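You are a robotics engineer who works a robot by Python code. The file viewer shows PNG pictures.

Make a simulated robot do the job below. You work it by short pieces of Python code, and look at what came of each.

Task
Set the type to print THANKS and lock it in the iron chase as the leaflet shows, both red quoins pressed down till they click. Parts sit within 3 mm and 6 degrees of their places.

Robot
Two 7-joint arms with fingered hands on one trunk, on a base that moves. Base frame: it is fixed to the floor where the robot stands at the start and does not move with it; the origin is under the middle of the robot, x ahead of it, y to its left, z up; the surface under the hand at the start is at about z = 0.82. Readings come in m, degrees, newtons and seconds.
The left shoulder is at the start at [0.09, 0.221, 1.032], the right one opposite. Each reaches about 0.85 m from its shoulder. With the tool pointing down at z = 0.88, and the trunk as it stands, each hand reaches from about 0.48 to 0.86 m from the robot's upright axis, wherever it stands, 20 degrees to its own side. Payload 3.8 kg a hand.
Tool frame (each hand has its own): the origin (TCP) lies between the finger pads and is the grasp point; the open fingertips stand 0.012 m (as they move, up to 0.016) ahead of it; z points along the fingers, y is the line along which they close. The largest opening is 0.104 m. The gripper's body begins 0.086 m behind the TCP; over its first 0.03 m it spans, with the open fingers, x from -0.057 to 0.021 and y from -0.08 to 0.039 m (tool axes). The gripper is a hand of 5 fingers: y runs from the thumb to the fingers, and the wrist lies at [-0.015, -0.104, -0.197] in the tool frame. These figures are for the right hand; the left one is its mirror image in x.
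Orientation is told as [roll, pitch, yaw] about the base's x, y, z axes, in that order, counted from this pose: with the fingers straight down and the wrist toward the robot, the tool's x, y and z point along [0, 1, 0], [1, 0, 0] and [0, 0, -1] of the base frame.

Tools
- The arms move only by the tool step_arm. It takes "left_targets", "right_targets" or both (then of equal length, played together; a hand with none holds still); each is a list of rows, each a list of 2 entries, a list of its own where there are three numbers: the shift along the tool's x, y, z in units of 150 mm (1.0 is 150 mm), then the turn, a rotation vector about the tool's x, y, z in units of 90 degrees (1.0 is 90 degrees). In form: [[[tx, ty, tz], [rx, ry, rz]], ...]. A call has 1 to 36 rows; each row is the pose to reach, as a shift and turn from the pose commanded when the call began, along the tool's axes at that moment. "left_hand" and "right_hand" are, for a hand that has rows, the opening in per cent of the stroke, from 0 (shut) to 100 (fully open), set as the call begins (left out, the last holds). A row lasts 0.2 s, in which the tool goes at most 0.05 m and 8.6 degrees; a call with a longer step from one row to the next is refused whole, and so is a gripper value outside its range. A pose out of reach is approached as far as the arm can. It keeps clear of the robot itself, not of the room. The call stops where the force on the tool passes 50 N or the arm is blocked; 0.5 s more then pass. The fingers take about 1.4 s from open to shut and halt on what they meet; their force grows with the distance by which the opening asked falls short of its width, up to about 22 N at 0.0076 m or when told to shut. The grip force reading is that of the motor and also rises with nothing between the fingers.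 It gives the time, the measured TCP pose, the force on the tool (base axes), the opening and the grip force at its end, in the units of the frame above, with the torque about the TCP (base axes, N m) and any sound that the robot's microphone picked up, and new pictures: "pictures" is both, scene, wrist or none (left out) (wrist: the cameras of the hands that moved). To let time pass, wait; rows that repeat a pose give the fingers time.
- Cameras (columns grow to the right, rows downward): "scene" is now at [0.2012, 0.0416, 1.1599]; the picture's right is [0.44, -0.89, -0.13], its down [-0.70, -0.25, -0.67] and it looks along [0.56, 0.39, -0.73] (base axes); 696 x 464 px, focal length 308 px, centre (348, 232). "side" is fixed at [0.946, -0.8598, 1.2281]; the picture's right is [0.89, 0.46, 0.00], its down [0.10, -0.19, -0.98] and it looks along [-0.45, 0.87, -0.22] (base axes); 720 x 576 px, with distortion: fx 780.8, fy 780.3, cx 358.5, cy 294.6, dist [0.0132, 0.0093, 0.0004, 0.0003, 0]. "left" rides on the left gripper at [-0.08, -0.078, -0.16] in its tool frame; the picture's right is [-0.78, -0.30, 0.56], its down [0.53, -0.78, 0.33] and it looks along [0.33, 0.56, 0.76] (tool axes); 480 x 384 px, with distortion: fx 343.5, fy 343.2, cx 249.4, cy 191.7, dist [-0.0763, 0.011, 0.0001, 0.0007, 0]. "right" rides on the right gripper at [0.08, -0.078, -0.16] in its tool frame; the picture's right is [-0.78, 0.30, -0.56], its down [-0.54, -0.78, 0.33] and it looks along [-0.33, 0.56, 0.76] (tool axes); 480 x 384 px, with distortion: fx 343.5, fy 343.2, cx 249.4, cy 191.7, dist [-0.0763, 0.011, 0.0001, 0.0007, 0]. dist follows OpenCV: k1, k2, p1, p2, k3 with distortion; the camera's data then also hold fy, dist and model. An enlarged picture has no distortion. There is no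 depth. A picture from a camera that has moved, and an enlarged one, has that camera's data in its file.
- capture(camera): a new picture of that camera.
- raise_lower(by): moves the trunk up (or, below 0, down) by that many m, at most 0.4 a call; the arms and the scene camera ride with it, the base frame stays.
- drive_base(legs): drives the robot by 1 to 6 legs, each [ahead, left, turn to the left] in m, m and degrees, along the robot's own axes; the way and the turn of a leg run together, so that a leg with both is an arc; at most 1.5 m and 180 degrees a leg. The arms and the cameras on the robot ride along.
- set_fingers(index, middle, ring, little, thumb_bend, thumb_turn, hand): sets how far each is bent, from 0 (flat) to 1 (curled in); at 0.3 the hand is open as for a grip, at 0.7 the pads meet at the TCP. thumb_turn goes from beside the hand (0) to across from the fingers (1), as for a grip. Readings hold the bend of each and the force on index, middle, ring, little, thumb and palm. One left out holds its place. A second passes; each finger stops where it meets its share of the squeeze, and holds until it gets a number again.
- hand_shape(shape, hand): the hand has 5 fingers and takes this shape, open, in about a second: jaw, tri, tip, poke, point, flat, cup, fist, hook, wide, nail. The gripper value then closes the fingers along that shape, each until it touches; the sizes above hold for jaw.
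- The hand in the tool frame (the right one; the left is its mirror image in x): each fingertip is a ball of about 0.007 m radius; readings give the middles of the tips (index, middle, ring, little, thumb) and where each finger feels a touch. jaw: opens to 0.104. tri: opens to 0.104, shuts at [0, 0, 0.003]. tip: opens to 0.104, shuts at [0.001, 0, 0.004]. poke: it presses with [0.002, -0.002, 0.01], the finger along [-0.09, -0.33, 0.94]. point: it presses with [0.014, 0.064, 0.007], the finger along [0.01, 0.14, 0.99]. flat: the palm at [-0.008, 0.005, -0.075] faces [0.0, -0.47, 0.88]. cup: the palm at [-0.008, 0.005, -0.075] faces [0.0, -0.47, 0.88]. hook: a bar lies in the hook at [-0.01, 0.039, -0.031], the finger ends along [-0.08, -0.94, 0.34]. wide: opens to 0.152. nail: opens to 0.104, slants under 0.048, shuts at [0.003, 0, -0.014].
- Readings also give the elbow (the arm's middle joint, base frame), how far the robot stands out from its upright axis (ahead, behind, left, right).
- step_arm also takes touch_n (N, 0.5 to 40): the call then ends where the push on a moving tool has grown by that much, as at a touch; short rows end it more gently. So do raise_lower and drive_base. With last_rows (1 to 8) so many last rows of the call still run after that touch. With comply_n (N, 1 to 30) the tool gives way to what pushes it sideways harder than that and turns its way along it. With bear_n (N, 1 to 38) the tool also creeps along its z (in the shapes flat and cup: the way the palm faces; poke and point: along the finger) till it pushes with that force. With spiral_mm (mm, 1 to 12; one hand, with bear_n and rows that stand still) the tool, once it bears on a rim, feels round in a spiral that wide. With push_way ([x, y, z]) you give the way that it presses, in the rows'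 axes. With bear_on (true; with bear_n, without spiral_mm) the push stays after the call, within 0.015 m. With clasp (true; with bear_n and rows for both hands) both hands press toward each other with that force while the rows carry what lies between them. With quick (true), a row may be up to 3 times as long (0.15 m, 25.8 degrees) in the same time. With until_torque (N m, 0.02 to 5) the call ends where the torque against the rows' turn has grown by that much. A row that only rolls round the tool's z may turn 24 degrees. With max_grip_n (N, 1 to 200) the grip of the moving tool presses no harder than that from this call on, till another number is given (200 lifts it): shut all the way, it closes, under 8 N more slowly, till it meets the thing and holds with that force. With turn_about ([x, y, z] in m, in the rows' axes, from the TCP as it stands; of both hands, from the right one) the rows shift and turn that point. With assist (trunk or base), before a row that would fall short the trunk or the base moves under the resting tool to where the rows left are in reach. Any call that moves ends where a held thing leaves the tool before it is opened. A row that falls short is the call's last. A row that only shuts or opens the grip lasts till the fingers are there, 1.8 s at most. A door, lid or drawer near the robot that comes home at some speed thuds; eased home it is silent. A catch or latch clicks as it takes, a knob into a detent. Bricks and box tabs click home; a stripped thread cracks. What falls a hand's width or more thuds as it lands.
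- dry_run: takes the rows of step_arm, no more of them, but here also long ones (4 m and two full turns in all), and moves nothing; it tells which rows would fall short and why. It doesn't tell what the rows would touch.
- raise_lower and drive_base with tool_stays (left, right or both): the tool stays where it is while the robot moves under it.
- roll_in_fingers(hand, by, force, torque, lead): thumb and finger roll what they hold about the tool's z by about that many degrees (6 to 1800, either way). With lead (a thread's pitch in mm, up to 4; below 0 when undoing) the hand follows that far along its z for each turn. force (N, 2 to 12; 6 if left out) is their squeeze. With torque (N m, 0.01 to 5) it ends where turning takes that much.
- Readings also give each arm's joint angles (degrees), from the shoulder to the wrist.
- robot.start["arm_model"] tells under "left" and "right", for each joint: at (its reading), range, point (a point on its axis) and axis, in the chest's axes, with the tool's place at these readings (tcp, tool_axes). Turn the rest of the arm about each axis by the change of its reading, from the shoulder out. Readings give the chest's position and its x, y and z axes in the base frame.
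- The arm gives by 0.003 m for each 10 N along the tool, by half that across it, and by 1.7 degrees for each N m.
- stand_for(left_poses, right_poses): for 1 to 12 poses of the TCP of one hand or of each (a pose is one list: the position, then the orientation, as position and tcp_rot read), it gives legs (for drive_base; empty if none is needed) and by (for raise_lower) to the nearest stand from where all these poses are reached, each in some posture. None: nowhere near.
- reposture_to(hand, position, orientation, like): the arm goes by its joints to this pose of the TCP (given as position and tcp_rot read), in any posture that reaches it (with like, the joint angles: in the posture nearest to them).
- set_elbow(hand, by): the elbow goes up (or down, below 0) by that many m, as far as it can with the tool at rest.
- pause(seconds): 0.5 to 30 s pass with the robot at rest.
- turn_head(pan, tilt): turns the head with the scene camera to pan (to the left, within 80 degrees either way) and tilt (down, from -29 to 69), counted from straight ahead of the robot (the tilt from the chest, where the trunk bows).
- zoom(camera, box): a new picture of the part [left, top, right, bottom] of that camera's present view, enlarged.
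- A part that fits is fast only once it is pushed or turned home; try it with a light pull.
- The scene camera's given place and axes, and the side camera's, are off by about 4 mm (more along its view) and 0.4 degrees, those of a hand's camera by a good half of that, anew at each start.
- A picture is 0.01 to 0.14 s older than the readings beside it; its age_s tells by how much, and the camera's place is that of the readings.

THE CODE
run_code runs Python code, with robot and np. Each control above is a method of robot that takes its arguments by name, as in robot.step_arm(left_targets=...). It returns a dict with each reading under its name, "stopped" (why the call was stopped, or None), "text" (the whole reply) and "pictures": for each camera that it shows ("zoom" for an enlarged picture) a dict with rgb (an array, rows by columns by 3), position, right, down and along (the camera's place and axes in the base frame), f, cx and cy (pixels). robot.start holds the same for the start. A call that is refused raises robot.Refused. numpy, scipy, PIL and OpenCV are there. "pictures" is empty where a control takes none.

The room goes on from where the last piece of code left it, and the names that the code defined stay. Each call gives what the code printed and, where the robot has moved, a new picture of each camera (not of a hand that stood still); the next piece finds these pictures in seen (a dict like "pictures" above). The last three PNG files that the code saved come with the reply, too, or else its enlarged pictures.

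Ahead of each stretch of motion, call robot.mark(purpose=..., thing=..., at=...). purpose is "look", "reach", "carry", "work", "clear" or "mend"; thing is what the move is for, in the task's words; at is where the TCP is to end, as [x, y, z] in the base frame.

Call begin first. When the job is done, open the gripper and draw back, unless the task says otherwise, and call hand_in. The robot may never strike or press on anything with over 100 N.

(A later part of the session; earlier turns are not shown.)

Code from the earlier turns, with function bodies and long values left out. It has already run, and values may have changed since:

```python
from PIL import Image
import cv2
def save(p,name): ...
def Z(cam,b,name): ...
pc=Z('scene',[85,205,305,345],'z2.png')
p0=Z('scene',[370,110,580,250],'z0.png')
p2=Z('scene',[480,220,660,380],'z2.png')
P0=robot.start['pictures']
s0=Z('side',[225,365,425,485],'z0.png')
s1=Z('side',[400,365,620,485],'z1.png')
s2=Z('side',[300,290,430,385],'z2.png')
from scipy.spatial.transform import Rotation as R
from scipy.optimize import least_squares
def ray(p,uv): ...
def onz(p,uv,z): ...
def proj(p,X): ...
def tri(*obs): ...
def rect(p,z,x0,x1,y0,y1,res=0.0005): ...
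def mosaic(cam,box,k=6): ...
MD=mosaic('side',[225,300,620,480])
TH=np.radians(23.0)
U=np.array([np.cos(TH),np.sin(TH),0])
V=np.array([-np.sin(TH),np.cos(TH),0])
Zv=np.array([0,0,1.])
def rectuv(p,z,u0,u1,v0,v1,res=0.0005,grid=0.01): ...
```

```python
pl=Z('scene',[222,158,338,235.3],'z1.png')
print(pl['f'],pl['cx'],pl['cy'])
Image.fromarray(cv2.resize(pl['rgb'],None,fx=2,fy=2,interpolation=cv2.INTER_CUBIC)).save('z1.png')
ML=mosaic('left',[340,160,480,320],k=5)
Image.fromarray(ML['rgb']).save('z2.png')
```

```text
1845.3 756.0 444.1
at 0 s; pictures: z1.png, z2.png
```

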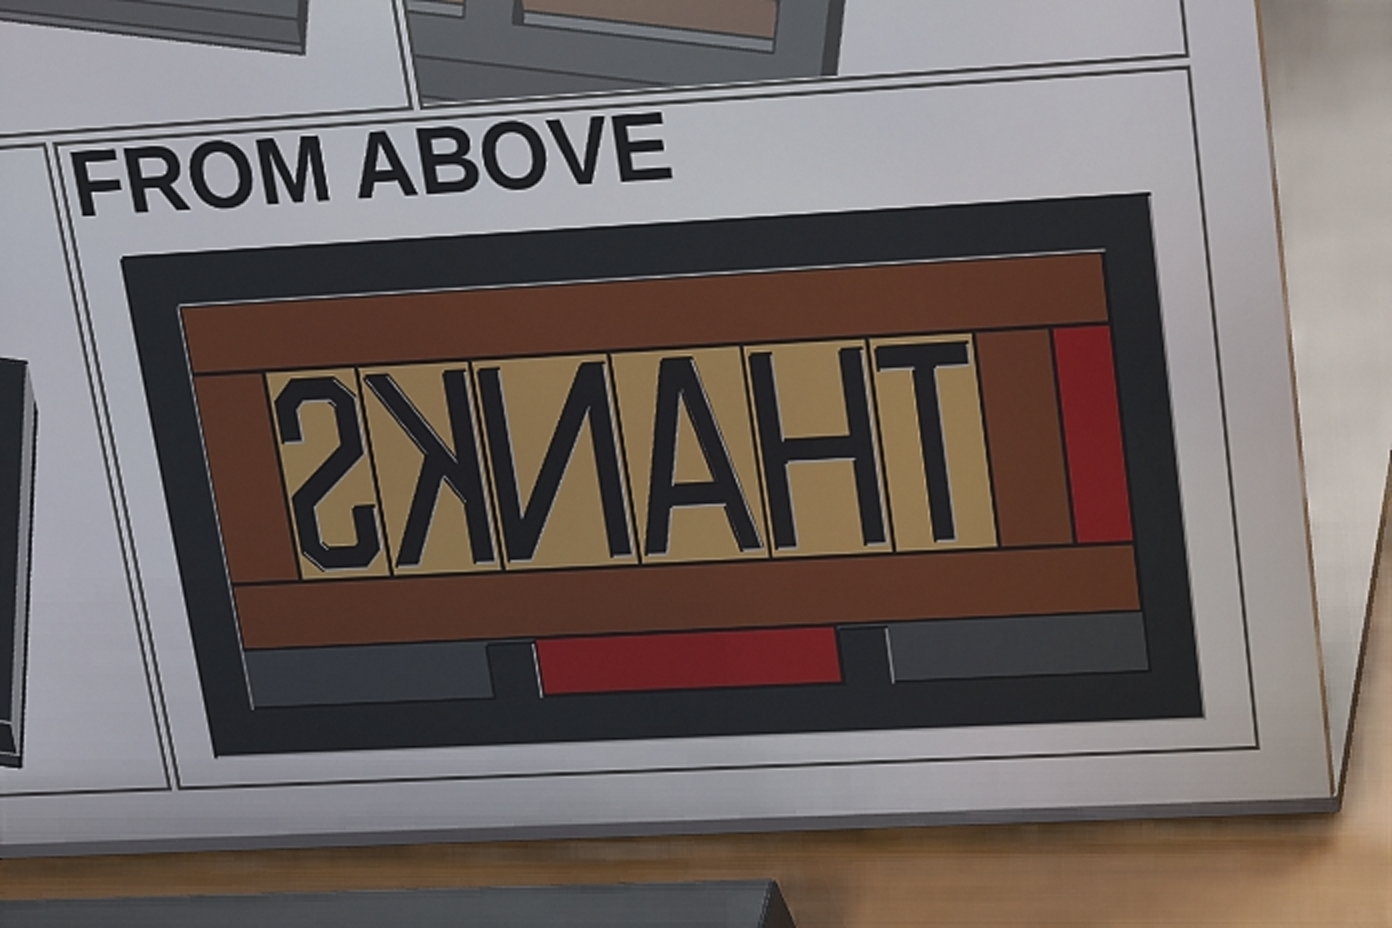

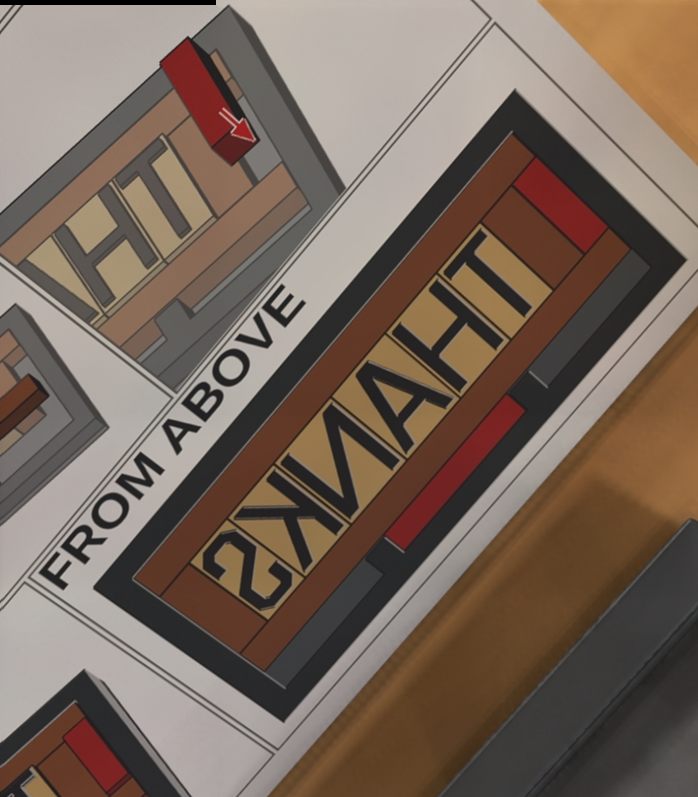

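```python
src=np.float32([[121,257],[1149,193],[1204,717],[215,757]])/2
Hh=cv2.getPerspectiveTransform(src,np.float32([[0,0],[245.5,0],[245.5,120],[0,120]])*5+20)
lf=cv2.warpPerspective(pl['rgb'],Hh,(1270,640),flags=cv2.INTER_CUBIC)
Image.fromarray(lf).save('z0.png')
from scipy.ndimage import map_coordinates, gaussian_filter
def uvw(u,v,z): return u*U+v*V+z*Zv
def init_from(pts,u1,v1,zr,ztop,res=0.00025):
    # pts: 4 top corners in the rectified picture: first two along the length
    X=[]
    for c,r in pts:
        q=uvw(u1-r*res,v1-c*res,zr); o=MS['position']; X.append(o+(q-o)*(ztop-o[2])/(q[2]-o[2]))
    X=np.array(X); c=X.mean(0); d=(X[1]-X[0]+X[2]-X[3])/2; w=(X[3]-X[0]+X[2]-X[1])/2
    return dict(x=c[0],y=c[1],yaw=np.degrees(np.arctan2(d[1],d[0])),L=np.linalg.norm(d),W=np.linalg.norm(w),z0=0.8237,h=ztop-0.8237)
A0=(0.55,-0.01,0.844); A1=(0.79,-0.01,0.844)
def c10(c,r): return (c,r+960)
B={}
B['T']=init_from([(80,499),(251,598),(303,516),(132,416)],*A0,0.8437)
B['A']=init_from([(322,753),(127,703),(96,826),(291,876)],*A0,0.8437)
B['K']=init_from([(786,685),(640,826),(718,902),(864,763)],*A0,0.8437)
B['H']=init_from([(904,247),(886,45),(1006,33),(1024,234)],*A0,0.8437)
B['Z']=init_from([(380,533),(381,334),(467,334),(466,534)],*A0,0.8437)
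B['R']=init_from([(375,877),(364,676),(469,671),(480,872)],*A0,0.8437)
B['N']=init_from([(741,371),(872,219),(975,303),(844,455)],*A1,0.8437)
B['S']=init_from([c10(76,133),(116,897),(204,912),c10(166,147)],*A1,0.8437)
B['q1']=init_from([(942,801),(924,598),(979,595),(997,795)],*A0,0.8442)
B['q2']=init_from([(573,647),(471,369),(522,351),(624,627)],*A1,0.8442)
B['w1']=init_from([(837,557),(831,359),(900,356),(907,554)],*A0,0.8387)
B['w2']=init_from([(891,801),(927,608),(995,619),(958,812)],*A1,0.8387)
B['bL']=init_from([c10(352,180),(257,272),(318,265),c10(414,173)],*A1,0.8387)
B['bR']=init_from([c10(719,651),(609,738),(671,730),c10(782,643)],*A1,0.8387)
def corners(b):
    a=np.radians(b['yaw']); e=np.array([np.cos(a),np.sin(a),0]); n=np.array([-e[1],e[0],0])
    c=np.array([b['x'],b['y'],b['z0']])
    return np.array([c+sx*b['L']/2*e+sy*b['W']/2*n+k*b['h']*Zv for k in(0,1) for sx,sy in((-1,-1),(1,-1),(1,1),(-1,1))])
for k,b in B.items(): print(k,{a:round(float(v),4) for a,v in b.items()})
def draw(p,boxes,scale=1,crop=None):
    im=p['rgb'].copy()
    for b in boxes:
        c=proj(p,corners(b))-0.5
        for i,j in [(0,1),(1,2),(2,3),(3,0),(4,5),(5,6),(6,7),(7,4),(0,4),(1,5),(2,6),(3,7)]:
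            cv2.line(im,tuple((c[i]*16).astype(int)),tuple((c[j]*16).astype(int)),(0,255,0),1,cv2.LINE_AA,4)
    if crop: im=im[crop[1]:crop[3],crop[0]:crop[2]]
    if scale!=1: im=cv2.resize(im,None,fx=scale,fy=scale,interpolation=cv2.INTER_AREA if scale<1 else cv2.INTER_CUBIC)
    return Image.fromarray(im)
draw(MD,B.values(),0.7).save('z1.png')
```

```text
T {'x': 0.4124, 'y': 0.1121, 'yaw': -97.1939, 'L': 0.0495, 'W': 0.0244, 'z0': 0.8237, 'h': 0.02}
A {'x': 0.3491, 'y': 0.0805, 'yaw': 98.6186, 'L': 0.0504, 'W': 0.0317, 'z0': 0.8237, 'h': 0.02}
K {'x': 0.4011, 'y': -0.045, 'yaw': 156.7982, 'L': 0.0506, 'W': 0.0274, 'z0': 0.8237, 'h': 0.02}
H {'x': 0.5717, 'y': -0.0278, 'yaw': 28.1047, 'L': 0.0506, 'W': 0.0302, 'z0': 0.8237, 'h': 0.02}
Z {'x': 0.452, 'y': 0.0659, 'yaw': 22.7128, 'L': 0.0499, 'W': 0.0215, 'z0': 0.8237, 'h': 0.02}
R {'x': 0.3735, 'y': 0.033, 'yaw': 26.1325, 'L': 0.0504, 'W': 0.0263, 'z0': 0.8237, 'h': 0.02}
N {'x': 0.7379, 'y': 0.0691, 'yaw': -17.7561, 'L': 0.0502, 'W': 0.0333, 'z0': 0.8237, 'h': 0.02}
S {'x': 0.5145, 'y': 0.1694, 'yaw': 11.7183, 'L': 0.0499, 'W': 0.0226, 'z0': 0.8237, 'h': 0.02}
q1 {'x': 0.4434, 'y': -0.0834, 'yaw': 28.1047, 'L': 0.0505, 'W': 0.0138, 'z0': 0.8237, 'h': 0.0205}
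q2 {'x': 0.6696, 'y': 0.1247, 'yaw': 43.2153, 'L': 0.0737, 'W': 0.0136, 'z0': 0.8237, 'h': 0.0205}
w1 {'x': 0.4948, 'y': -0.0402, 'yaw': 24.8802, 'L': 0.0504, 'W': 0.0177, 'z0': 0.8237, 'h': 0.015}
w2 {'x': 0.6675, 'y': 0.0127, 'yaw': 12.2908, 'L': 0.0499, 'W': 0.0174, 'z0': 0.8237, 'h': 0.015}
bL {'x': 0.6089, 'y': 0.1556, 'yaw': 29.2786, 'L': 0.222, 'W': 0.0157, 'z0': 0.8237, 'h': 0.015}
bR {'x': 0.5352, 'y': 0.0249, 'yaw': 30.2139, 'L': 0.2237, 'W': 0.016, 'z0': 0.8237, 'h': 0.015}
at 0 s; pictures: z0.png, z1.png
```

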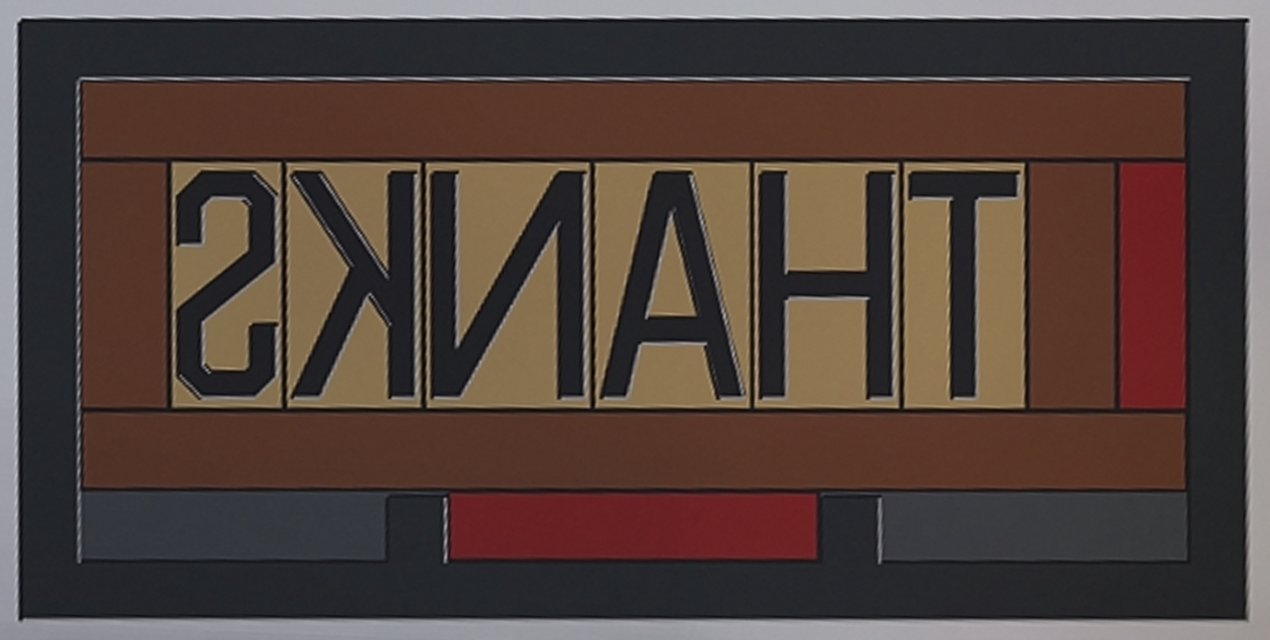

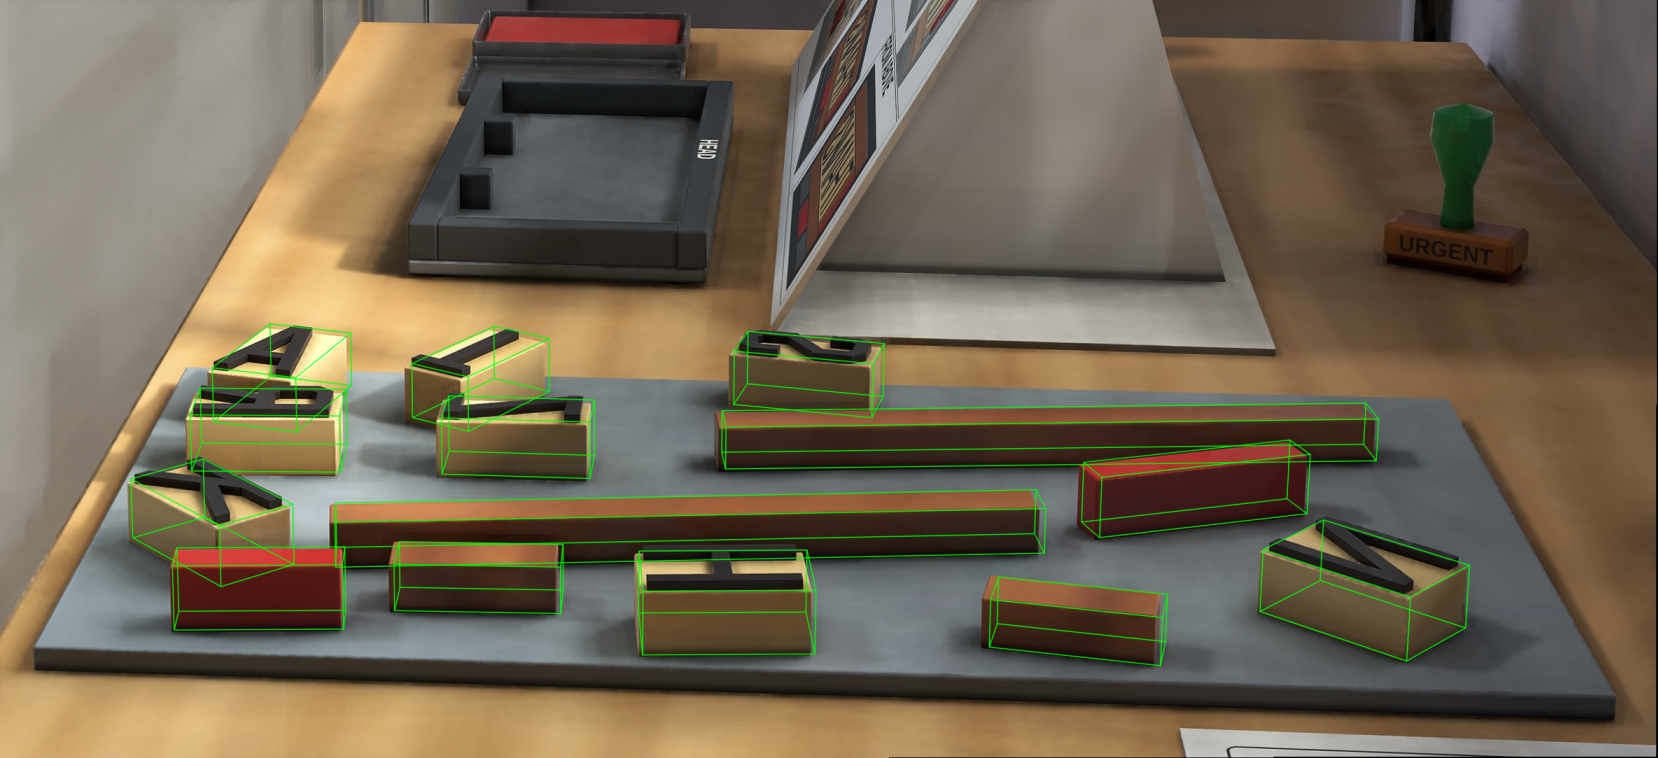

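```python
MR=mosaic('right',[0,5,185,360],k=5)
MLf=mosaic('left',[340,0,480,384],k=5)
def prep(p):
    if 'g' not in p: p['g']=gaussian_filter(np.sqrt(p['rgb'].astype(np.float32)+4)*16,(0.9,0.9,0))
    return p
EDG=[(0,1,('b',0)),(1,2,('b',1)),(2,3,('b',2)),(3,0,('b',3)),(4,5,('t',0)),(5,6,('t',1)),(6,7,('t',2)),(7,4,('t',3)),(0,4,(3,0)),(1,5,(0,1)),(2,6,(1,2)),(3,7,(2,3))]
def inside_ray(o,P,b,eps=0.0004):
    a=np.radians(b['yaw']); M=np.array([[np.cos(a),np.sin(a),0],[-np.sin(a),np.cos(a),0],[0,0,1]])
    c=np.array([b['x'],b['y'],b['z0']+b['h']/2]); hs=np.array([b['L'],b['W'],b['h']])/2-eps
    o2=M@(o-c); d=(P-o)@M.T
    d=np.where(np.abs(d)<1e-9,1e-9,d)
    t1=(-hs-o2)/d; t2=(hs-o2)/d
    tn=np.minimum(t1,t2).max(1); tf=np.maximum(t1,t2).min(1)
    return (tn<tf)&(tn<1)&(tf>0)
def occluders(Bs):
    occ=[]
    for k,b in Bs.items():
        occ.append(b)
        if k in list('THANKSZR'): occ.append(dict(b,z0=b['z0']+b['h']-0.0005,h=0.0038,L=b['L']-0.002,W=b['W']-0.0005))
    return occ
def camadj(p,d):
    Rm=R.from_rotvec(d[3:6]).as_matrix(); q=dict(p)
    q['position']=p['position']+d[:3]
    for a in('right','down','along'): q[a]=Rm@p[a]
    return q
def find_edge(p,P,Pd,rng,thr=2.0):
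    # P points on a model edge, Pd its direction: returns picture points and normals
    a=proj(p,P); t=proj(p,P+Pd*1e-3)-a; t/=np.linalg.norm(t,axis=1,keepdims=True); n=np.stack([-t[:,1],t[:,0]],1)
    s=np.arange(-rng,rng+0.01,0.5); ts=np.array([-3,-1.5,0,1.5,3])
    Q=a[:,None,None,:]+s[None,:,None,None]*n[:,None,None,:]+ts[None,None,:,None]*t[:,None,None,:]-0.5
    g=prep(p)['g']; H,W=g.shape[:2]
    prof=np.stack([map_coordinates(g[...,c],[Q[...,1],Q[...,0]],order=1,mode='nearest').mean(2) for c in range(3)],-1)
    gr=np.linalg.norm(prof[:,2:]-prof[:,:-2],axis=-1); ss=s[1:-1]
    i=(gr*np.exp(-0.5*(ss/(rng*0.8))**2)).argmax(1); ok=(i>0)&(i<len(ss)-1); i=i.clip(1,len(ss)-2); r=np.arange(len(i))
    den=gr[r,i-1]-2*gr[r,i]+gr[r,i+1]; off=np.where(den<-1e-6,0.5*(gr[r,i-1]-gr[r,i+1])/np.minimum(den,-1e-6),0).clip(-1,1)
    ok&=(gr[r,i]>thr)&(a[:,0]>rng+4)&(a[:,0]<W-rng-4)&(a[:,1]>rng+4)&(a[:,1]<H-rng-4)&(prof.min((1,2))>33)
    return a+(ss[i]+off*0.5)[:,None]*n,n,ok
def box_obs(p,b,occ,rng,step=0.003,edges=None):
    C=corners(b); out=[]
    for e,(i,j,_) in enumerate(EDG):
        if edges is not None and e not in edges: continue
        Ln=np.linalg.norm(C[j]-C[i]); m=int(min(14,max(3,Ln/step))); t=np.linspace(0.002/Ln,1-0.002/Ln,m)
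        P=C[i]+t[:,None]*(C[j]-C[i]); vis=((P-p['position'])@p['along'])>0.03
        for o in occ: vis&=~inside_ray(p['position'],P,o)
        if vis.sum()<2: continue
        q,n,ok=find_edge(p,P[vis],(C[j]-C[i])/Ln,rng)
        for tt,qq,nn in zip(t[vis][ok],q[ok],n[ok]): out.append((i,j,tt,*qq,*nn))
    return np.array(out).reshape(-1,7)
def box_res(p,b,ob):
    C=corners(b); i=ob[:,0].astype(int); j=ob[:,1].astype(int)
    P=C[i]+ob[:,2:3]*(C[j]-C[i])
    return ((proj(p,P)-ob[:,3:5])*ob[:,5:7]).sum(1)
# chase: x,y,yaw (along its long side), outer L, W, wall, top z, depth, lug inner gap, lug width, lug depth
def chase_boxes(c):
    x,y,yaw,L,W,w,zt,dp,gap,lw,ld=c
    a=np.radians(yaw); e=np.array([np.cos(a),np.sin(a)]); n=np.array([-e[1],e[0]])  # e to the head, n to the left
    def bx(du,dv,l,ww): 
        q=np.array([x,y])+du*e+dv*n; return dict(x=q[0],y=q[1],yaw=yaw,L=l,W=ww,z0=zt-dp,h=dp)
    return {'cH':bx(W/2-w/2,0,w,L),'cF':bx(-W/2+w/2,0,w,L),'cL':bx(0,L/2-w/2,W-2*w,w),'cR':bx(0,-L/2+w/2,W-2*w,w),
            'lL':bx(-W/2+w+ld/2,gap/2+lw/2,ld,lw),'lR':bx(-W/2+w+ld/2,-gap/2-lw/2,ld,lw)}
cc=np.mean([uvw(0.53-r*0.00025,0.38-c*0.00025,0) for c,r in [(92,101),(1073,124),(1060,604),(76,580)]],0)
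CH=np.array([cc[0],cc[1],21.65,0.2455,0.120,0.012,0.839,0.016,0.075,0.012,0.013])
for k in('w1','w2','bL','bR'):
    b=B[k]; o=MS['position']; s=(o[2]-0.8397)/(o[2]-0.8387)
    b['x']=o[0]+(b['x']-o[0])*s; b['y']=o[1]+(b['y']-o[1])*s; b['h']=0.016
draw(MR,B.values(),0.6).save('z0.png')
draw(MD,chase_boxes(CH).values(),1,[500,0,1200,450]).save('z1.png')
draw(MS,chase_boxes(CH).values(),1,[0,700,1350,1350]).save('z2.png')
```

```text
at 0 s; pictures: z0.png, z1.png, z2.png
```

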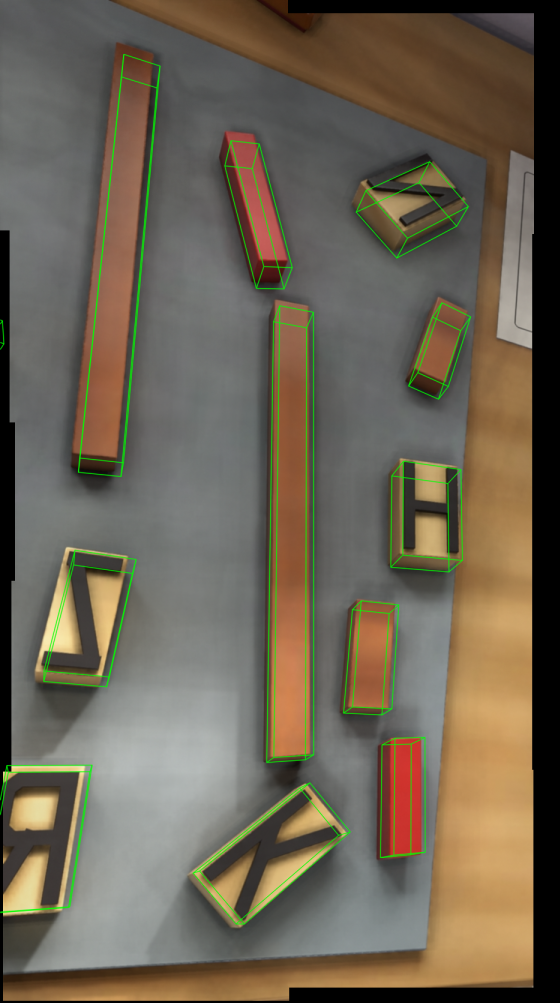

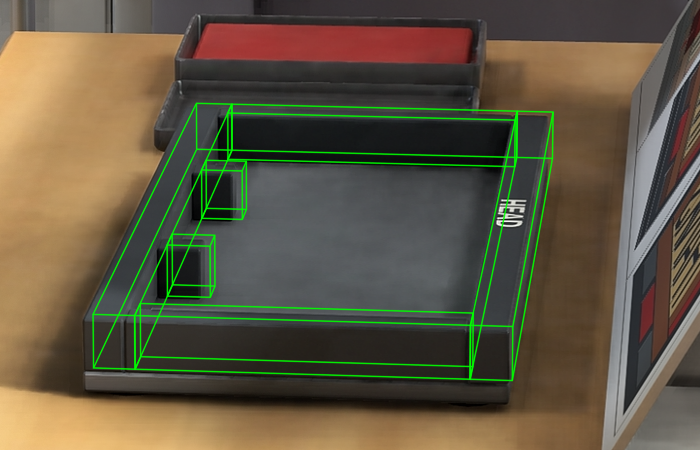

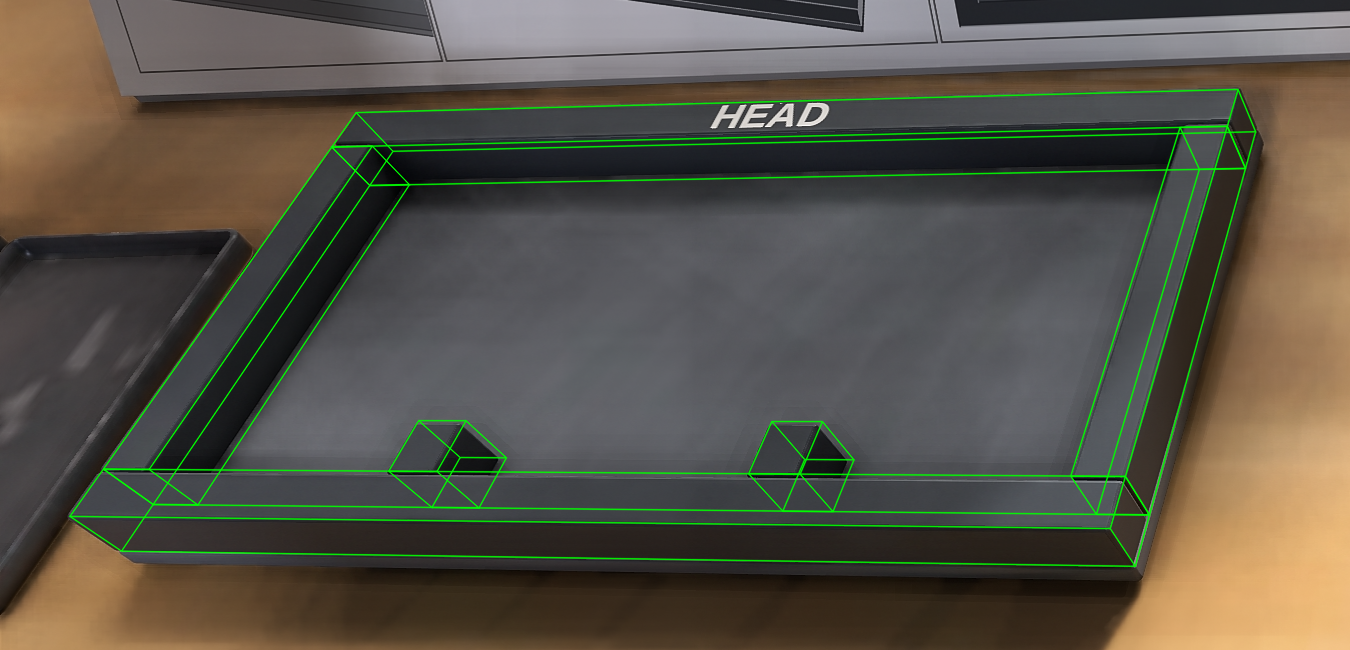

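```python
names=list(B); cls={k:(0 if k in list('THANKSZR') else 1 if k[0]=='q' else 2) for k in names}
cams={'scene':MS,'side':MD,'right':MR,'left':MLf}
sig={'scene':(0.003,0.3),'side':(0.003,0.3),'right':(0.0016,0.17),'left':(0.0016,0.17)}
def pack():
    return np.concatenate([[B[k][a] for k in names for a in('x','y','yaw','L','W')],[0.8237,0.02,0.0205,0.016],CH,np.zeros(6*len(cams))])
def unpack(x):
    n=len(names); g=x[5*n:5*n+4]
    Bs={k:dict(zip(('x','y','yaw','L','W'),x[5*i:5*i+5]),z0=g[0],h=g[1+cls[k]]) for i,k in enumerate(names)}
    ch=x[5*n+4:5*n+15]; Bs.update(chase_boxes(ch))
    d=x[5*n+15:].reshape(-1,6)
    return Bs,ch,{c:d[i] for i,c in enumerate(cams)}
for p in cams.values(): prep(p)
x=pack()
for it,rng in enumerate([16,14,10,8,6,4,3,3]):
    Bs,ch,D=unpack(x); occ=occluders(Bs); obs={}
    for c in cams:
        p=camadj(cams[c],D[c])
        for k,b in Bs.items():
            if c=='left' and k not in('cH','cL','cR','bL','q2'): continue
            ed=None
            if k in('cL','cR'): ed=[0,2,4,6]
            if k in('lL','lR'): ed=[0,1,2,4,5,6,9,10]
            o=box_obs(p,b,occ,rng,edges=ed)
            if len(o): obs[c,k]=o
    def res(x):
        Bs,ch,D=unpack(x); Pc={c:camadj(cams[c],D[c]) for c in cams}
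        r=np.concatenate([box_res(Pc[c],Bs[k],o) for (c,k),o in obs.items()])
        s=max(0.7,rng/4); r=np.sign(r)*np.sqrt(np.log1p((r/s)**2))*0.5
        pr=np.concatenate([np.r_[D[c][:3]/sig[c][0],np.degrees(D[c][3:])/sig[c][1]] for c in cams])
        return np.r_[r,pr]
    x=least_squares(res,x,x_scale='jac',max_nfev=12).x
    Bs,ch,D=unpack(x)
    r=np.concatenate([box_res(camadj(cams[c],D[c]),Bs[k],o) for (c,k),o in obs.items()])
    print(it,len(r),np.median(np.abs(r)))
for k,b in Bs.items(): print(k,{a:round(float(v),4) for a,v in b.items()})
print(ch)
for c in D: print(c,D[c][:3]*1000,np.degrees(D[c][3:]))
draw(camadj(MR,D['right']),Bs.values(),0.6).save('z0.png')
draw(camadj(MD,D['side']),Bs.values(),0.7).save('z1.png')
draw(camadj(MLf,D['left']),Bs.values(),0.6).save('z2.png')
```

```text
0 3133 0.8223120954263612
1 3173 0.7098872077344035
2 3170 0.5712513503464376
3 3174 0.5140456839618562
4 3145 0.4486770034586114
5 3084 0.378063792064732
6 3079 0.3472584559627618
7 3072 0.34758790557062436
T {'x': 0.4096, 'y': 0.1139, 'yaw': -97.4369, 'L': 0.0505, 'W': 0.0251, 'z0': 0.8284, 'h': 0.0199}
A {'x': 0.3469, 'y': 0.0821, 'yaw': 98.7753, 'L': 0.0506, 'W': 0.0321, 'z0': 0.8284, 'h': 0.0199}
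K {'x': 0.3991, 'y': -0.0431, 'yaw': 157.2552, 'L': 0.0507, 'W': 0.0279, 'z0': 0.8284, 'h': 0.0199}
H {'x': 0.5692, 'y': -0.0248, 'yaw': 28.4239, 'L': 0.0507, 'W': 0.0298, 'z0': 0.8284, 'h': 0.0199}
Z {'x': 0.4488, 'y': 0.0678, 'yaw': 23.2635, 'L': 0.0493, 'W': 0.0215, 'z0': 0.8284, 'h': 0.0199}
R {'x': 0.3698, 'y': 0.0346, 'yaw': 26.0903, 'L': 0.0482, 'W': 0.0249, 'z0': 0.8284, 'h': 0.0199}
N {'x': 0.7362, 'y': 0.0733, 'yaw': -17.6805, 'L': 0.0505, 'W': 0.034, 'z0': 0.8284, 'h': 0.0199}
S {'x': 0.5107, 'y': 0.1721, 'yaw': 12.5844, 'L': 0.048, 'W': 0.0227, 'z0': 0.8284, 'h': 0.0199}
q1 {'x': 0.4409, 'y': -0.0806, 'yaw': 28.5121, 'L': 0.0503, 'W': 0.0136, 'z0': 0.8284, 'h': 0.0206}
q2 {'x': 0.6675, 'y': 0.1283, 'yaw': 43.3002, 'L': 0.0746, 'W': 0.0137, 'z0': 0.8284, 'h': 0.0206}
w1 {'x': 0.4917, 'y': -0.0372, 'yaw': 25.253, 'L': 0.0505, 'W': 0.0176, 'z0': 0.8284, 'h': 0.0156}
w2 {'x': 0.6641, 'y': 0.0164, 'yaw': 12.5683, 'L': 0.0507, 'W': 0.0177, 'z0': 0.8284, 'h': 0.0156}
bL {'x': 0.6063, 'y': 0.1588, 'yaw': 29.5563, 'L': 0.224, 'W': 0.0158, 'z0': 0.8284, 'h': 0.0156}
bR {'x': 0.5322, 'y': 0.0276, 'yaw': 30.5363, 'L': 0.2241, 'W': 0.0157, 'z0': 0.8284, 'h': 0.0156}
cH {'x': 0.3621, 'y': 0.4147, 'yaw': 21.8275, 'L': 0.0113, 'W': 0.2487, 'z0': 0.8282, 'h': 0.0156}
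cF {'x': 0.2597, 'y': 0.3736, 'yaw': 21.8275, 'L': 0.0113, 'W': 0.2487, 'z0': 0.8282, 'h': 0.0156}
cL {'x': 0.2668, 'y': 0.5043, 'yaw': 21.8275, 'L': 0.0991, 'W': 0.0113, 'z0': 0.8282, 'h': 0.0156}
cR {'x': 0.355, 'y': 0.284, 'yaw': 21.8275, 'L': 0.0991, 'W': 0.0113, 'z0': 0.8282, 'h': 0.0156}
lL {'x': 0.2548, 'y': 0.4191, 'yaw': 21.8275, 'L': 0.0134, 'W': 0.0112, 'z0': 0.8282, 'h': 0.0156}
lR {'x': 0.2875, 'y': 0.3374, 'yaw': 21.8275, 'L': 0.0134, 'W': 0.0112, 'z0': 0.8282, 'h': 0.0156}
[ 0.3109  0.3941 21.8275  0.2487  0.1217  0.0113  0.8438  0.0156  0.0768  0.0112  0.0134]
scene [-2.5171 -1.9771  3.6728] [ 0.4647 -0.0904  0.3693]
side [-1.0938 -0.1691  5.0306] [ 0.1122 -0.0149 -0.055 ]
right [-0.6736  0.067  -0.7988] [-0.0185 -0.0627  0.1237]
left [ 1.702   0.5423 -1.635 ] [ 0.1801  0.0251 -0.0851]
at 0 s; pictures: z0.png, z1.png, z2.png
```

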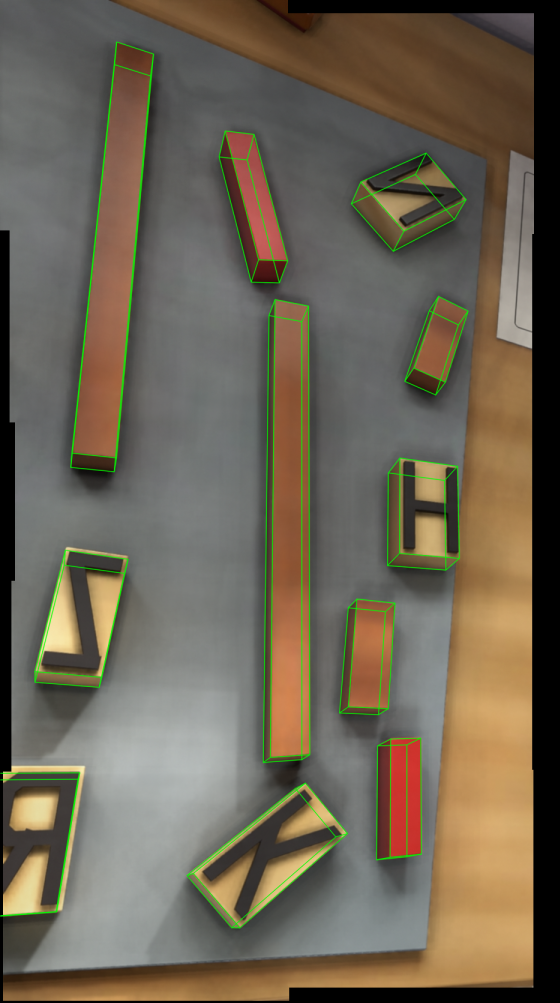

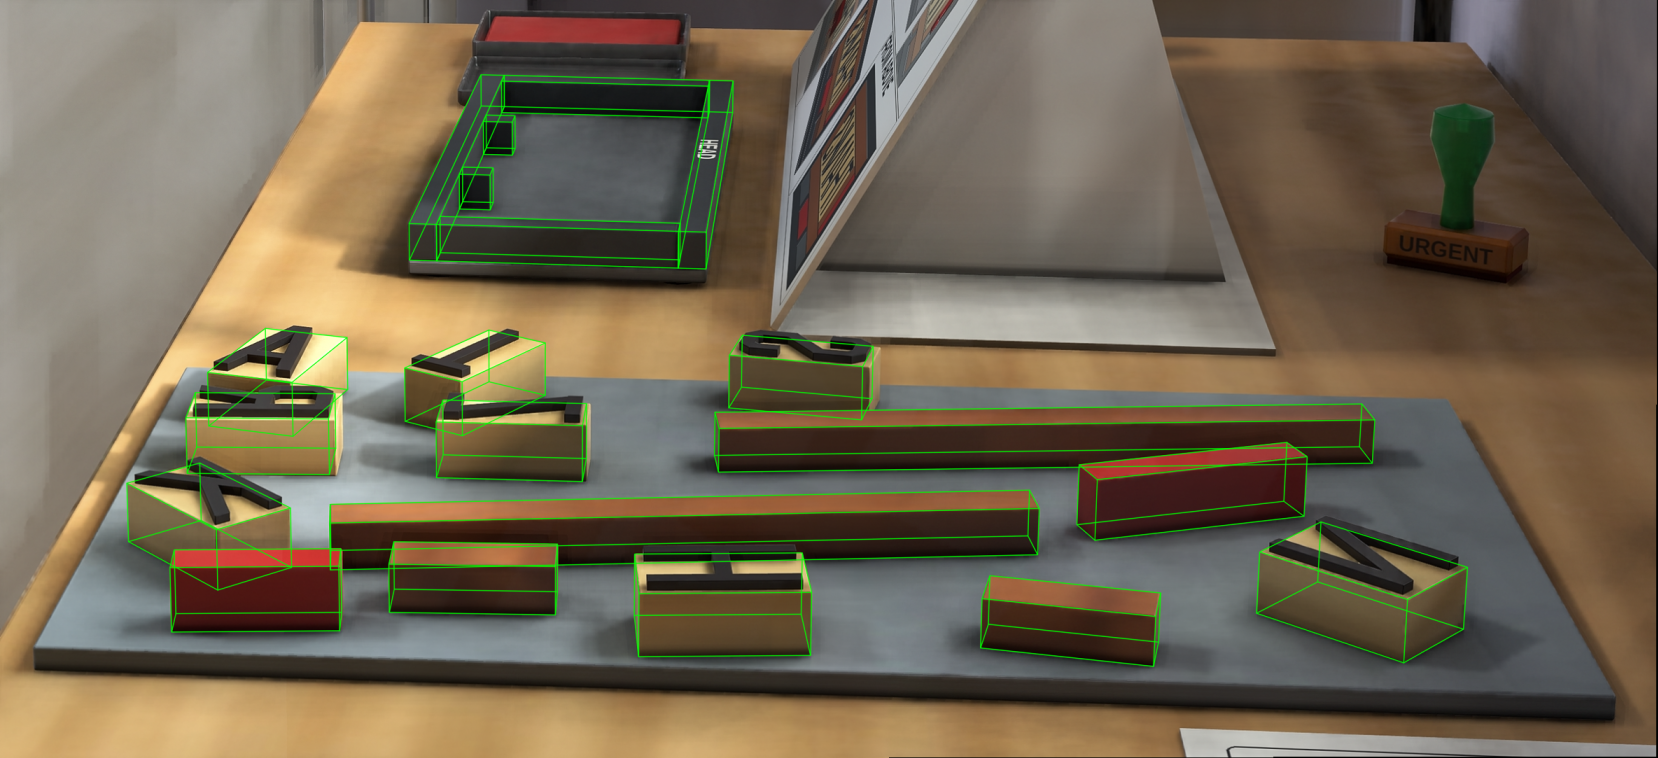

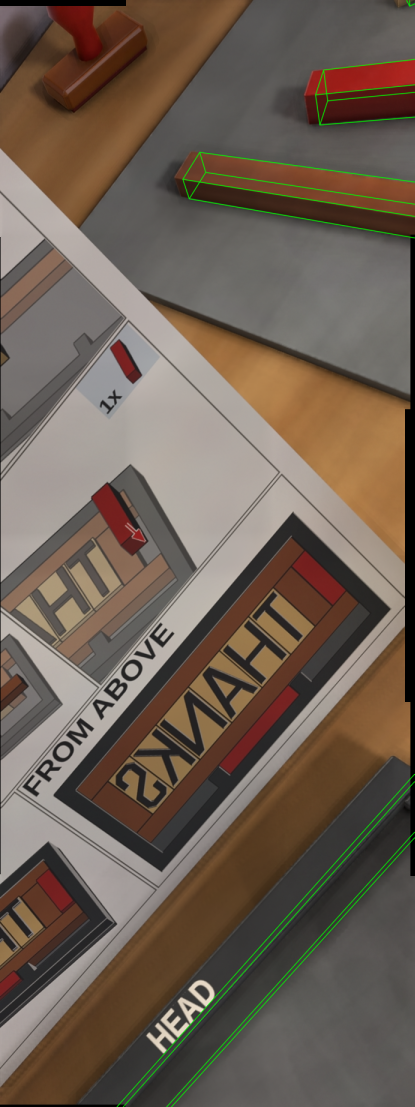

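```python
print(tri((pc,(390,108)),(s2,(519,277))))
print(tri((pc,(390,108)),(s2,(519,277)),(P0['left'],(402,355))))
print(tri((pc,(390,108)),(P0['left'],(402,355))))
print(onz(P0['left'],(402,355),0.8438),onz(MLf,(180/0.6,1015/0.6),0.8438),onz(camadj(pc,D['scene']),(390,108),0.8438))
print({a:v for a,v in MLf.items() if a not in('rgb','g')})
q=robot.zoom(camera='left',box=[360,300,456,376.8])['pictures']['zoom']
print({a:v for a,v in q.items() if a not in('rgb','g')})
draw(q,Bs.values()).save('z0.png')
draw(P0['left'],Bs.values(),2).save('z1.png')
```

```text
(array([0.3647, 0.4095, 0.8392]), [1.2, 1.2])
(array([0.3666, 0.414 , 0.8375]), [0.6, 4.4, 4.4])
(array([0.3697, 0.4177, 0.833 ]), [0.9, 0.9])
[0.3701 0.4151 0.8438] [0.3703 0.4157 0.8438] [0.3625 0.4155 0.8438]
{'position': array([0.3563, 0.3307, 1.2591]), 'right': array([-0.2956, -0.7767, -0.5562]), 'down': array([-0.7766,  0.5344, -0.3337]), 'along': array([ 0.5563,  0.3333, -0.7612]), 'f': 1561.5, 'cx': -412.7, 'cy': 924.3379620575005}
{'position': array([0.3563, 0.3307, 1.2591]), 'right': array([-0.2956, -0.7767, -0.5562]), 'down': array([-0.7766,  0.5344, -0.3337]), 'along': array([ 0.5563,  0.3333, -0.7612]), 'f': 1559.9, 'cx': -507.4, 'cy': -499.8, 'age_s': 0.1}
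at 0 s; pictures: z0.png, z1.png
```

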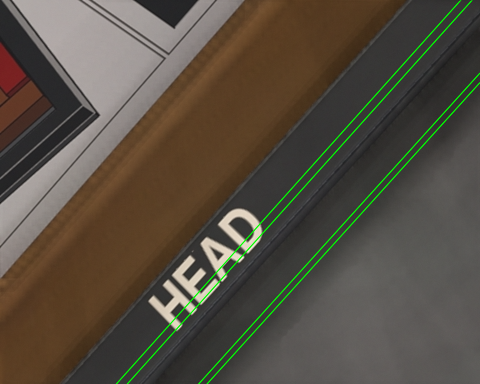

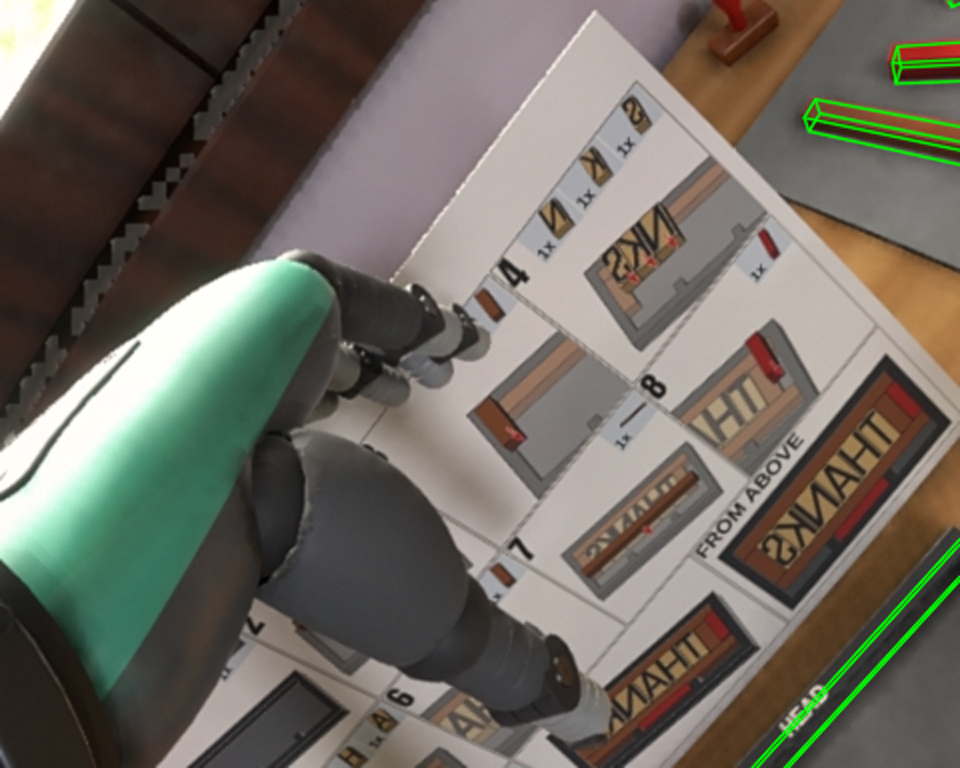

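```python
def bundle(x,rngs,ties=[]):
    for it,rng in enumerate(rngs):
        Bs,ch,D=unpack(x); occ=occluders(Bs); obs={}
        for c in cams:
            p=camadj(cams[c],D[c])
            for k,b in Bs.items():
                if c=='left' and (k not in('cH','bL','q2') or rng>50): continue
                ed=None
                if k in('cL','cR'): ed=[0,2,4,6]
                if k in('lL','lR'): ed=[0,1,2,4,5,6,9,10]
                o=box_obs(p,b,occ,min(rng,8) if c=='left' else min(rng,4),edges=ed)
                if len(o): obs[c,k]=o
        def res(x):
            Bs,ch,D=unpack(x); Pc={c:camadj(cams[c],D[c]) for c in cams}
            r=np.concatenate([box_res(Pc[c],Bs[k],o) for (c,k),o in obs.items()])
            s=0.8; r=np.sign(r)*np.sqrt(np.log1p((r/s)**2))*0.5
            pr=np.concatenate([np.r_[D[c][:3]/sig[c][0],np.degrees(D[c][3:])/sig[c][1]] for c in cams])
            tr=[]
            for t in ties:
                X,_=tri(*[(camadj(p,D[c]),uv) for c,p,uv in t])
                for c,p,uv in t: tr+=list((proj(camadj(p,D[c]),X)[0]-uv)/1.5)
            return np.r_[r,pr,tr]
        x=least_squares(res,x,x_scale='jac',max_nfev=15).x
    return x
ties=[[('scene',pc,(390,108)),('side',s2,(519,277)),('left',MLf,(180/0.6,1015/0.6))],
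      [('scene',p0,(25,84)),('side',s1,(560,192))],
      [('scene',p0,(115,88)),('left',MLf,(193/0.6,152/0.6))]][:2]
for k,L in(('S',0.0505),('R',0.0505),('Z',0.0505)):
    i=names.index(k); a=np.radians(x[5*i+2]); dl=L-x[5*i+3]; x[5*i]+=dl/2*np.cos(a); x[5*i+1]+=dl/2*np.sin(a); x[5*i+3]=L
x=bundle(x,[99,99,8,6,4,3],ties)
Bs,ch,D=unpack(x)
for k,b in Bs.items(): print(k,{a:round(float(v),4) for a,v in b.items()})
print(ch)
for c in D: print(c,D[c][:3]*1000,np.degrees(D[c][3:]))
draw(camadj(MLf,D['left']),Bs.values(),0.6).save('z2.png')
# arm model
AM=robot.start['arm_model']
def rot(ax,a):
    x_,y_,z_=ax; K=np.array([[0,-z_,y_],[z_,0,-x_],[-y_,x_,0]]); return np.eye(3)+np.sin(a)*K+(1-np.cos(a))*K@K
def fk(h,q,jac=False):
    m=AM[h]; Rr=np.eye(3); t=np.zeros(3); ax=[];pt=[]
    for i in range(7):
        a=np.array(m['axis'][i]); a=a/np.linalg.norm(a); p=np.array(m['point'][i])
        ax.append(Rr@a); pt.append(Rr@p+t)
        Ri=rot(a,np.radians(q[i]-m['at'][i])); t=t+Rr@(p-Ri@p); Rr=Rr@Ri
    P=Rr@np.array(m['tcp'])+t; Rt=Rr@np.array(m['tool_axes']).T
    if jac: return P,Rt,np.array(ax),np.array(pt)
    return P,Rt
R0=np.array([[0,1,0],[1,0,0],[0,0,-1.]]).T
def Rof(rpy): return R.from_euler('xyz',rpy,degrees=True).as_matrix()@R0
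def rpy_of(M): return R.from_matrix(M@R0.T).as_euler('xyz',degrees=True)
CA=np.array(robot.start['chest axes']).T; CP=np.array(robot.start['chest position'])
for h in('left','right'):
    P,Rt,ax,pt=fk(h,robot.start[h+'_joint angles'],True); print(CA@P+CP,rpy_of(CA@Rt)); print(pt@CA.T+CP); print((pt[5]-P)@Rt,(pt[6]-P)@Rt,ax[6]@Rt)
```

```text
T {'x': 0.4136, 'y': 0.1145, 'yaw': -97.6459, 'L': 0.0505, 'W': 0.0251, 'z0': 0.8266, 'h': 0.0198}
A {'x': 0.3507, 'y': 0.0829, 'yaw': 98.5622, 'L': 0.0506, 'W': 0.0321, 'z0': 0.8266, 'h': 0.0198}
K {'x': 0.4024, 'y': -0.0424, 'yaw': 157.0667, 'L': 0.0507, 'W': 0.0279, 'z0': 0.8266, 'h': 0.0198}
H {'x': 0.5725, 'y': -0.0248, 'yaw': 28.1895, 'L': 0.0507, 'W': 0.0298, 'z0': 0.8266, 'h': 0.0198}
Z {'x': 0.4532, 'y': 0.0684, 'yaw': 22.9887, 'L': 0.0507, 'W': 0.0215, 'z0': 0.8266, 'h': 0.0198}
R {'x': 0.3746, 'y': 0.0358, 'yaw': 25.6833, 'L': 0.0507, 'W': 0.025, 'z0': 0.8266, 'h': 0.0198}
N {'x': 0.7399, 'y': 0.0726, 'yaw': -17.8694, 'L': 0.0505, 'W': 0.034, 'z0': 0.8266, 'h': 0.0198}
S {'x': 0.5162, 'y': 0.1724, 'yaw': 12.0636, 'L': 0.0507, 'W': 0.0227, 'z0': 0.8266, 'h': 0.0198}
q1 {'x': 0.4441, 'y': -0.0801, 'yaw': 28.2857, 'L': 0.0503, 'W': 0.0136, 'z0': 0.8266, 'h': 0.0206}
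q2 {'x': 0.6715, 'y': 0.1278, 'yaw': 43.1091, 'L': 0.0746, 'W': 0.0137, 'z0': 0.8266, 'h': 0.0206}
w1 {'x': 0.495, 'y': -0.037, 'yaw': 25.0202, 'L': 0.0505, 'W': 0.0176, 'z0': 0.8266, 'h': 0.0156}
w2 {'x': 0.6675, 'y': 0.016, 'yaw': 12.3518, 'L': 0.0507, 'W': 0.0177, 'z0': 0.8266, 'h': 0.0156}
bL {'x': 0.6103, 'y': 0.1586, 'yaw': 29.3432, 'L': 0.224, 'W': 0.0158, 'z0': 0.8266, 'h': 0.0156}
bR {'x': 0.5358, 'y': 0.0277, 'yaw': 30.3179, 'L': 0.2241, 'W': 0.0157, 'z0': 0.8266, 'h': 0.0156}
cH {'x': 0.3673, 'y': 0.4155, 'yaw': 21.5901, 'L': 0.0113, 'W': 0.2488, 'z0': 0.8264, 'h': 0.0156}
cF {'x': 0.2647, 'y': 0.3748, 'yaw': 21.5901, 'L': 0.0113, 'W': 0.2488, 'z0': 0.8264, 'h': 0.0156}
cL {'x': 0.2723, 'y': 0.5056, 'yaw': 21.5901, 'L': 0.0991, 'W': 0.0113, 'z0': 0.8264, 'h': 0.0156}
cR {'x': 0.3597, 'y': 0.2847, 'yaw': 21.5901, 'L': 0.0991, 'W': 0.0113, 'z0': 0.8264, 'h': 0.0156}
lL {'x': 0.2599, 'y': 0.4203, 'yaw': 21.5901, 'L': 0.0134, 'W': 0.0113, 'z0': 0.8264, 'h': 0.0156}
lR {'x': 0.2923, 'y': 0.3384, 'yaw': 21.5901, 'L': 0.0134, 'W': 0.0113, 'z0': 0.8264, 'h': 0.0156}
[ 0.316   0.3952 21.5901  0.2488  0.1218  0.0113  0.842   0.0156  0.0768  0.0113  0.0134]
scene [ 1.2201 -0.7154  1.8204] [ 0.481  -0.0891  0.1533]
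side [-1.4114 -1.6361  3.272 ] [ 0.1142 -0.0298 -0.294 ]
right [ 2.5122  0.726  -2.9697] [-0.0064 -0.1165 -0.0828]
left [-2.4289 -0.0599  1.5584] [-0.0321  0.0706  0.0928]
[0.4332 0.4096 1.1004] [ 0.025  -0.014   0.0466]
[[0.0903 0.1522 1.0324]
 [0.0903 0.2212 1.0324]
 [0.1103 0.3057 1.0207]
 [0.1729 0.5026 1.0182]
 [0.2306 0.4958 1.1105]
 [0.3287 0.4244 1.2976]
 [0.3619 0.4245 1.2537]]
[ 0.0149 -0.1044 -0.1972] [ 0.0149 -0.0713 -0.1534] [ 0.     -0.6018 -0.7987]
[ 0.4254 -0.0656  1.1093] [-0.0627 -0.0521  0.0648]
[[ 0.0903 -0.152   1.0324]
 [ 0.0903 -0.221   1.0324]
 [ 0.1584 -0.2699  1.058 ]
 [ 0.3251 -0.3628  1.137 ]
 [ 0.3402 -0.2767  1.202 ]
 [ 0.3208 -0.0805  1.3064]
 [ 0.354  -0.0805  1.2625]]
[-0.015  -0.1045 -0.1972] [-0.015  -0.0713 -0.1533] [-0.      0.6018  0.7987]
at 0 s; pictures: z2.png
```

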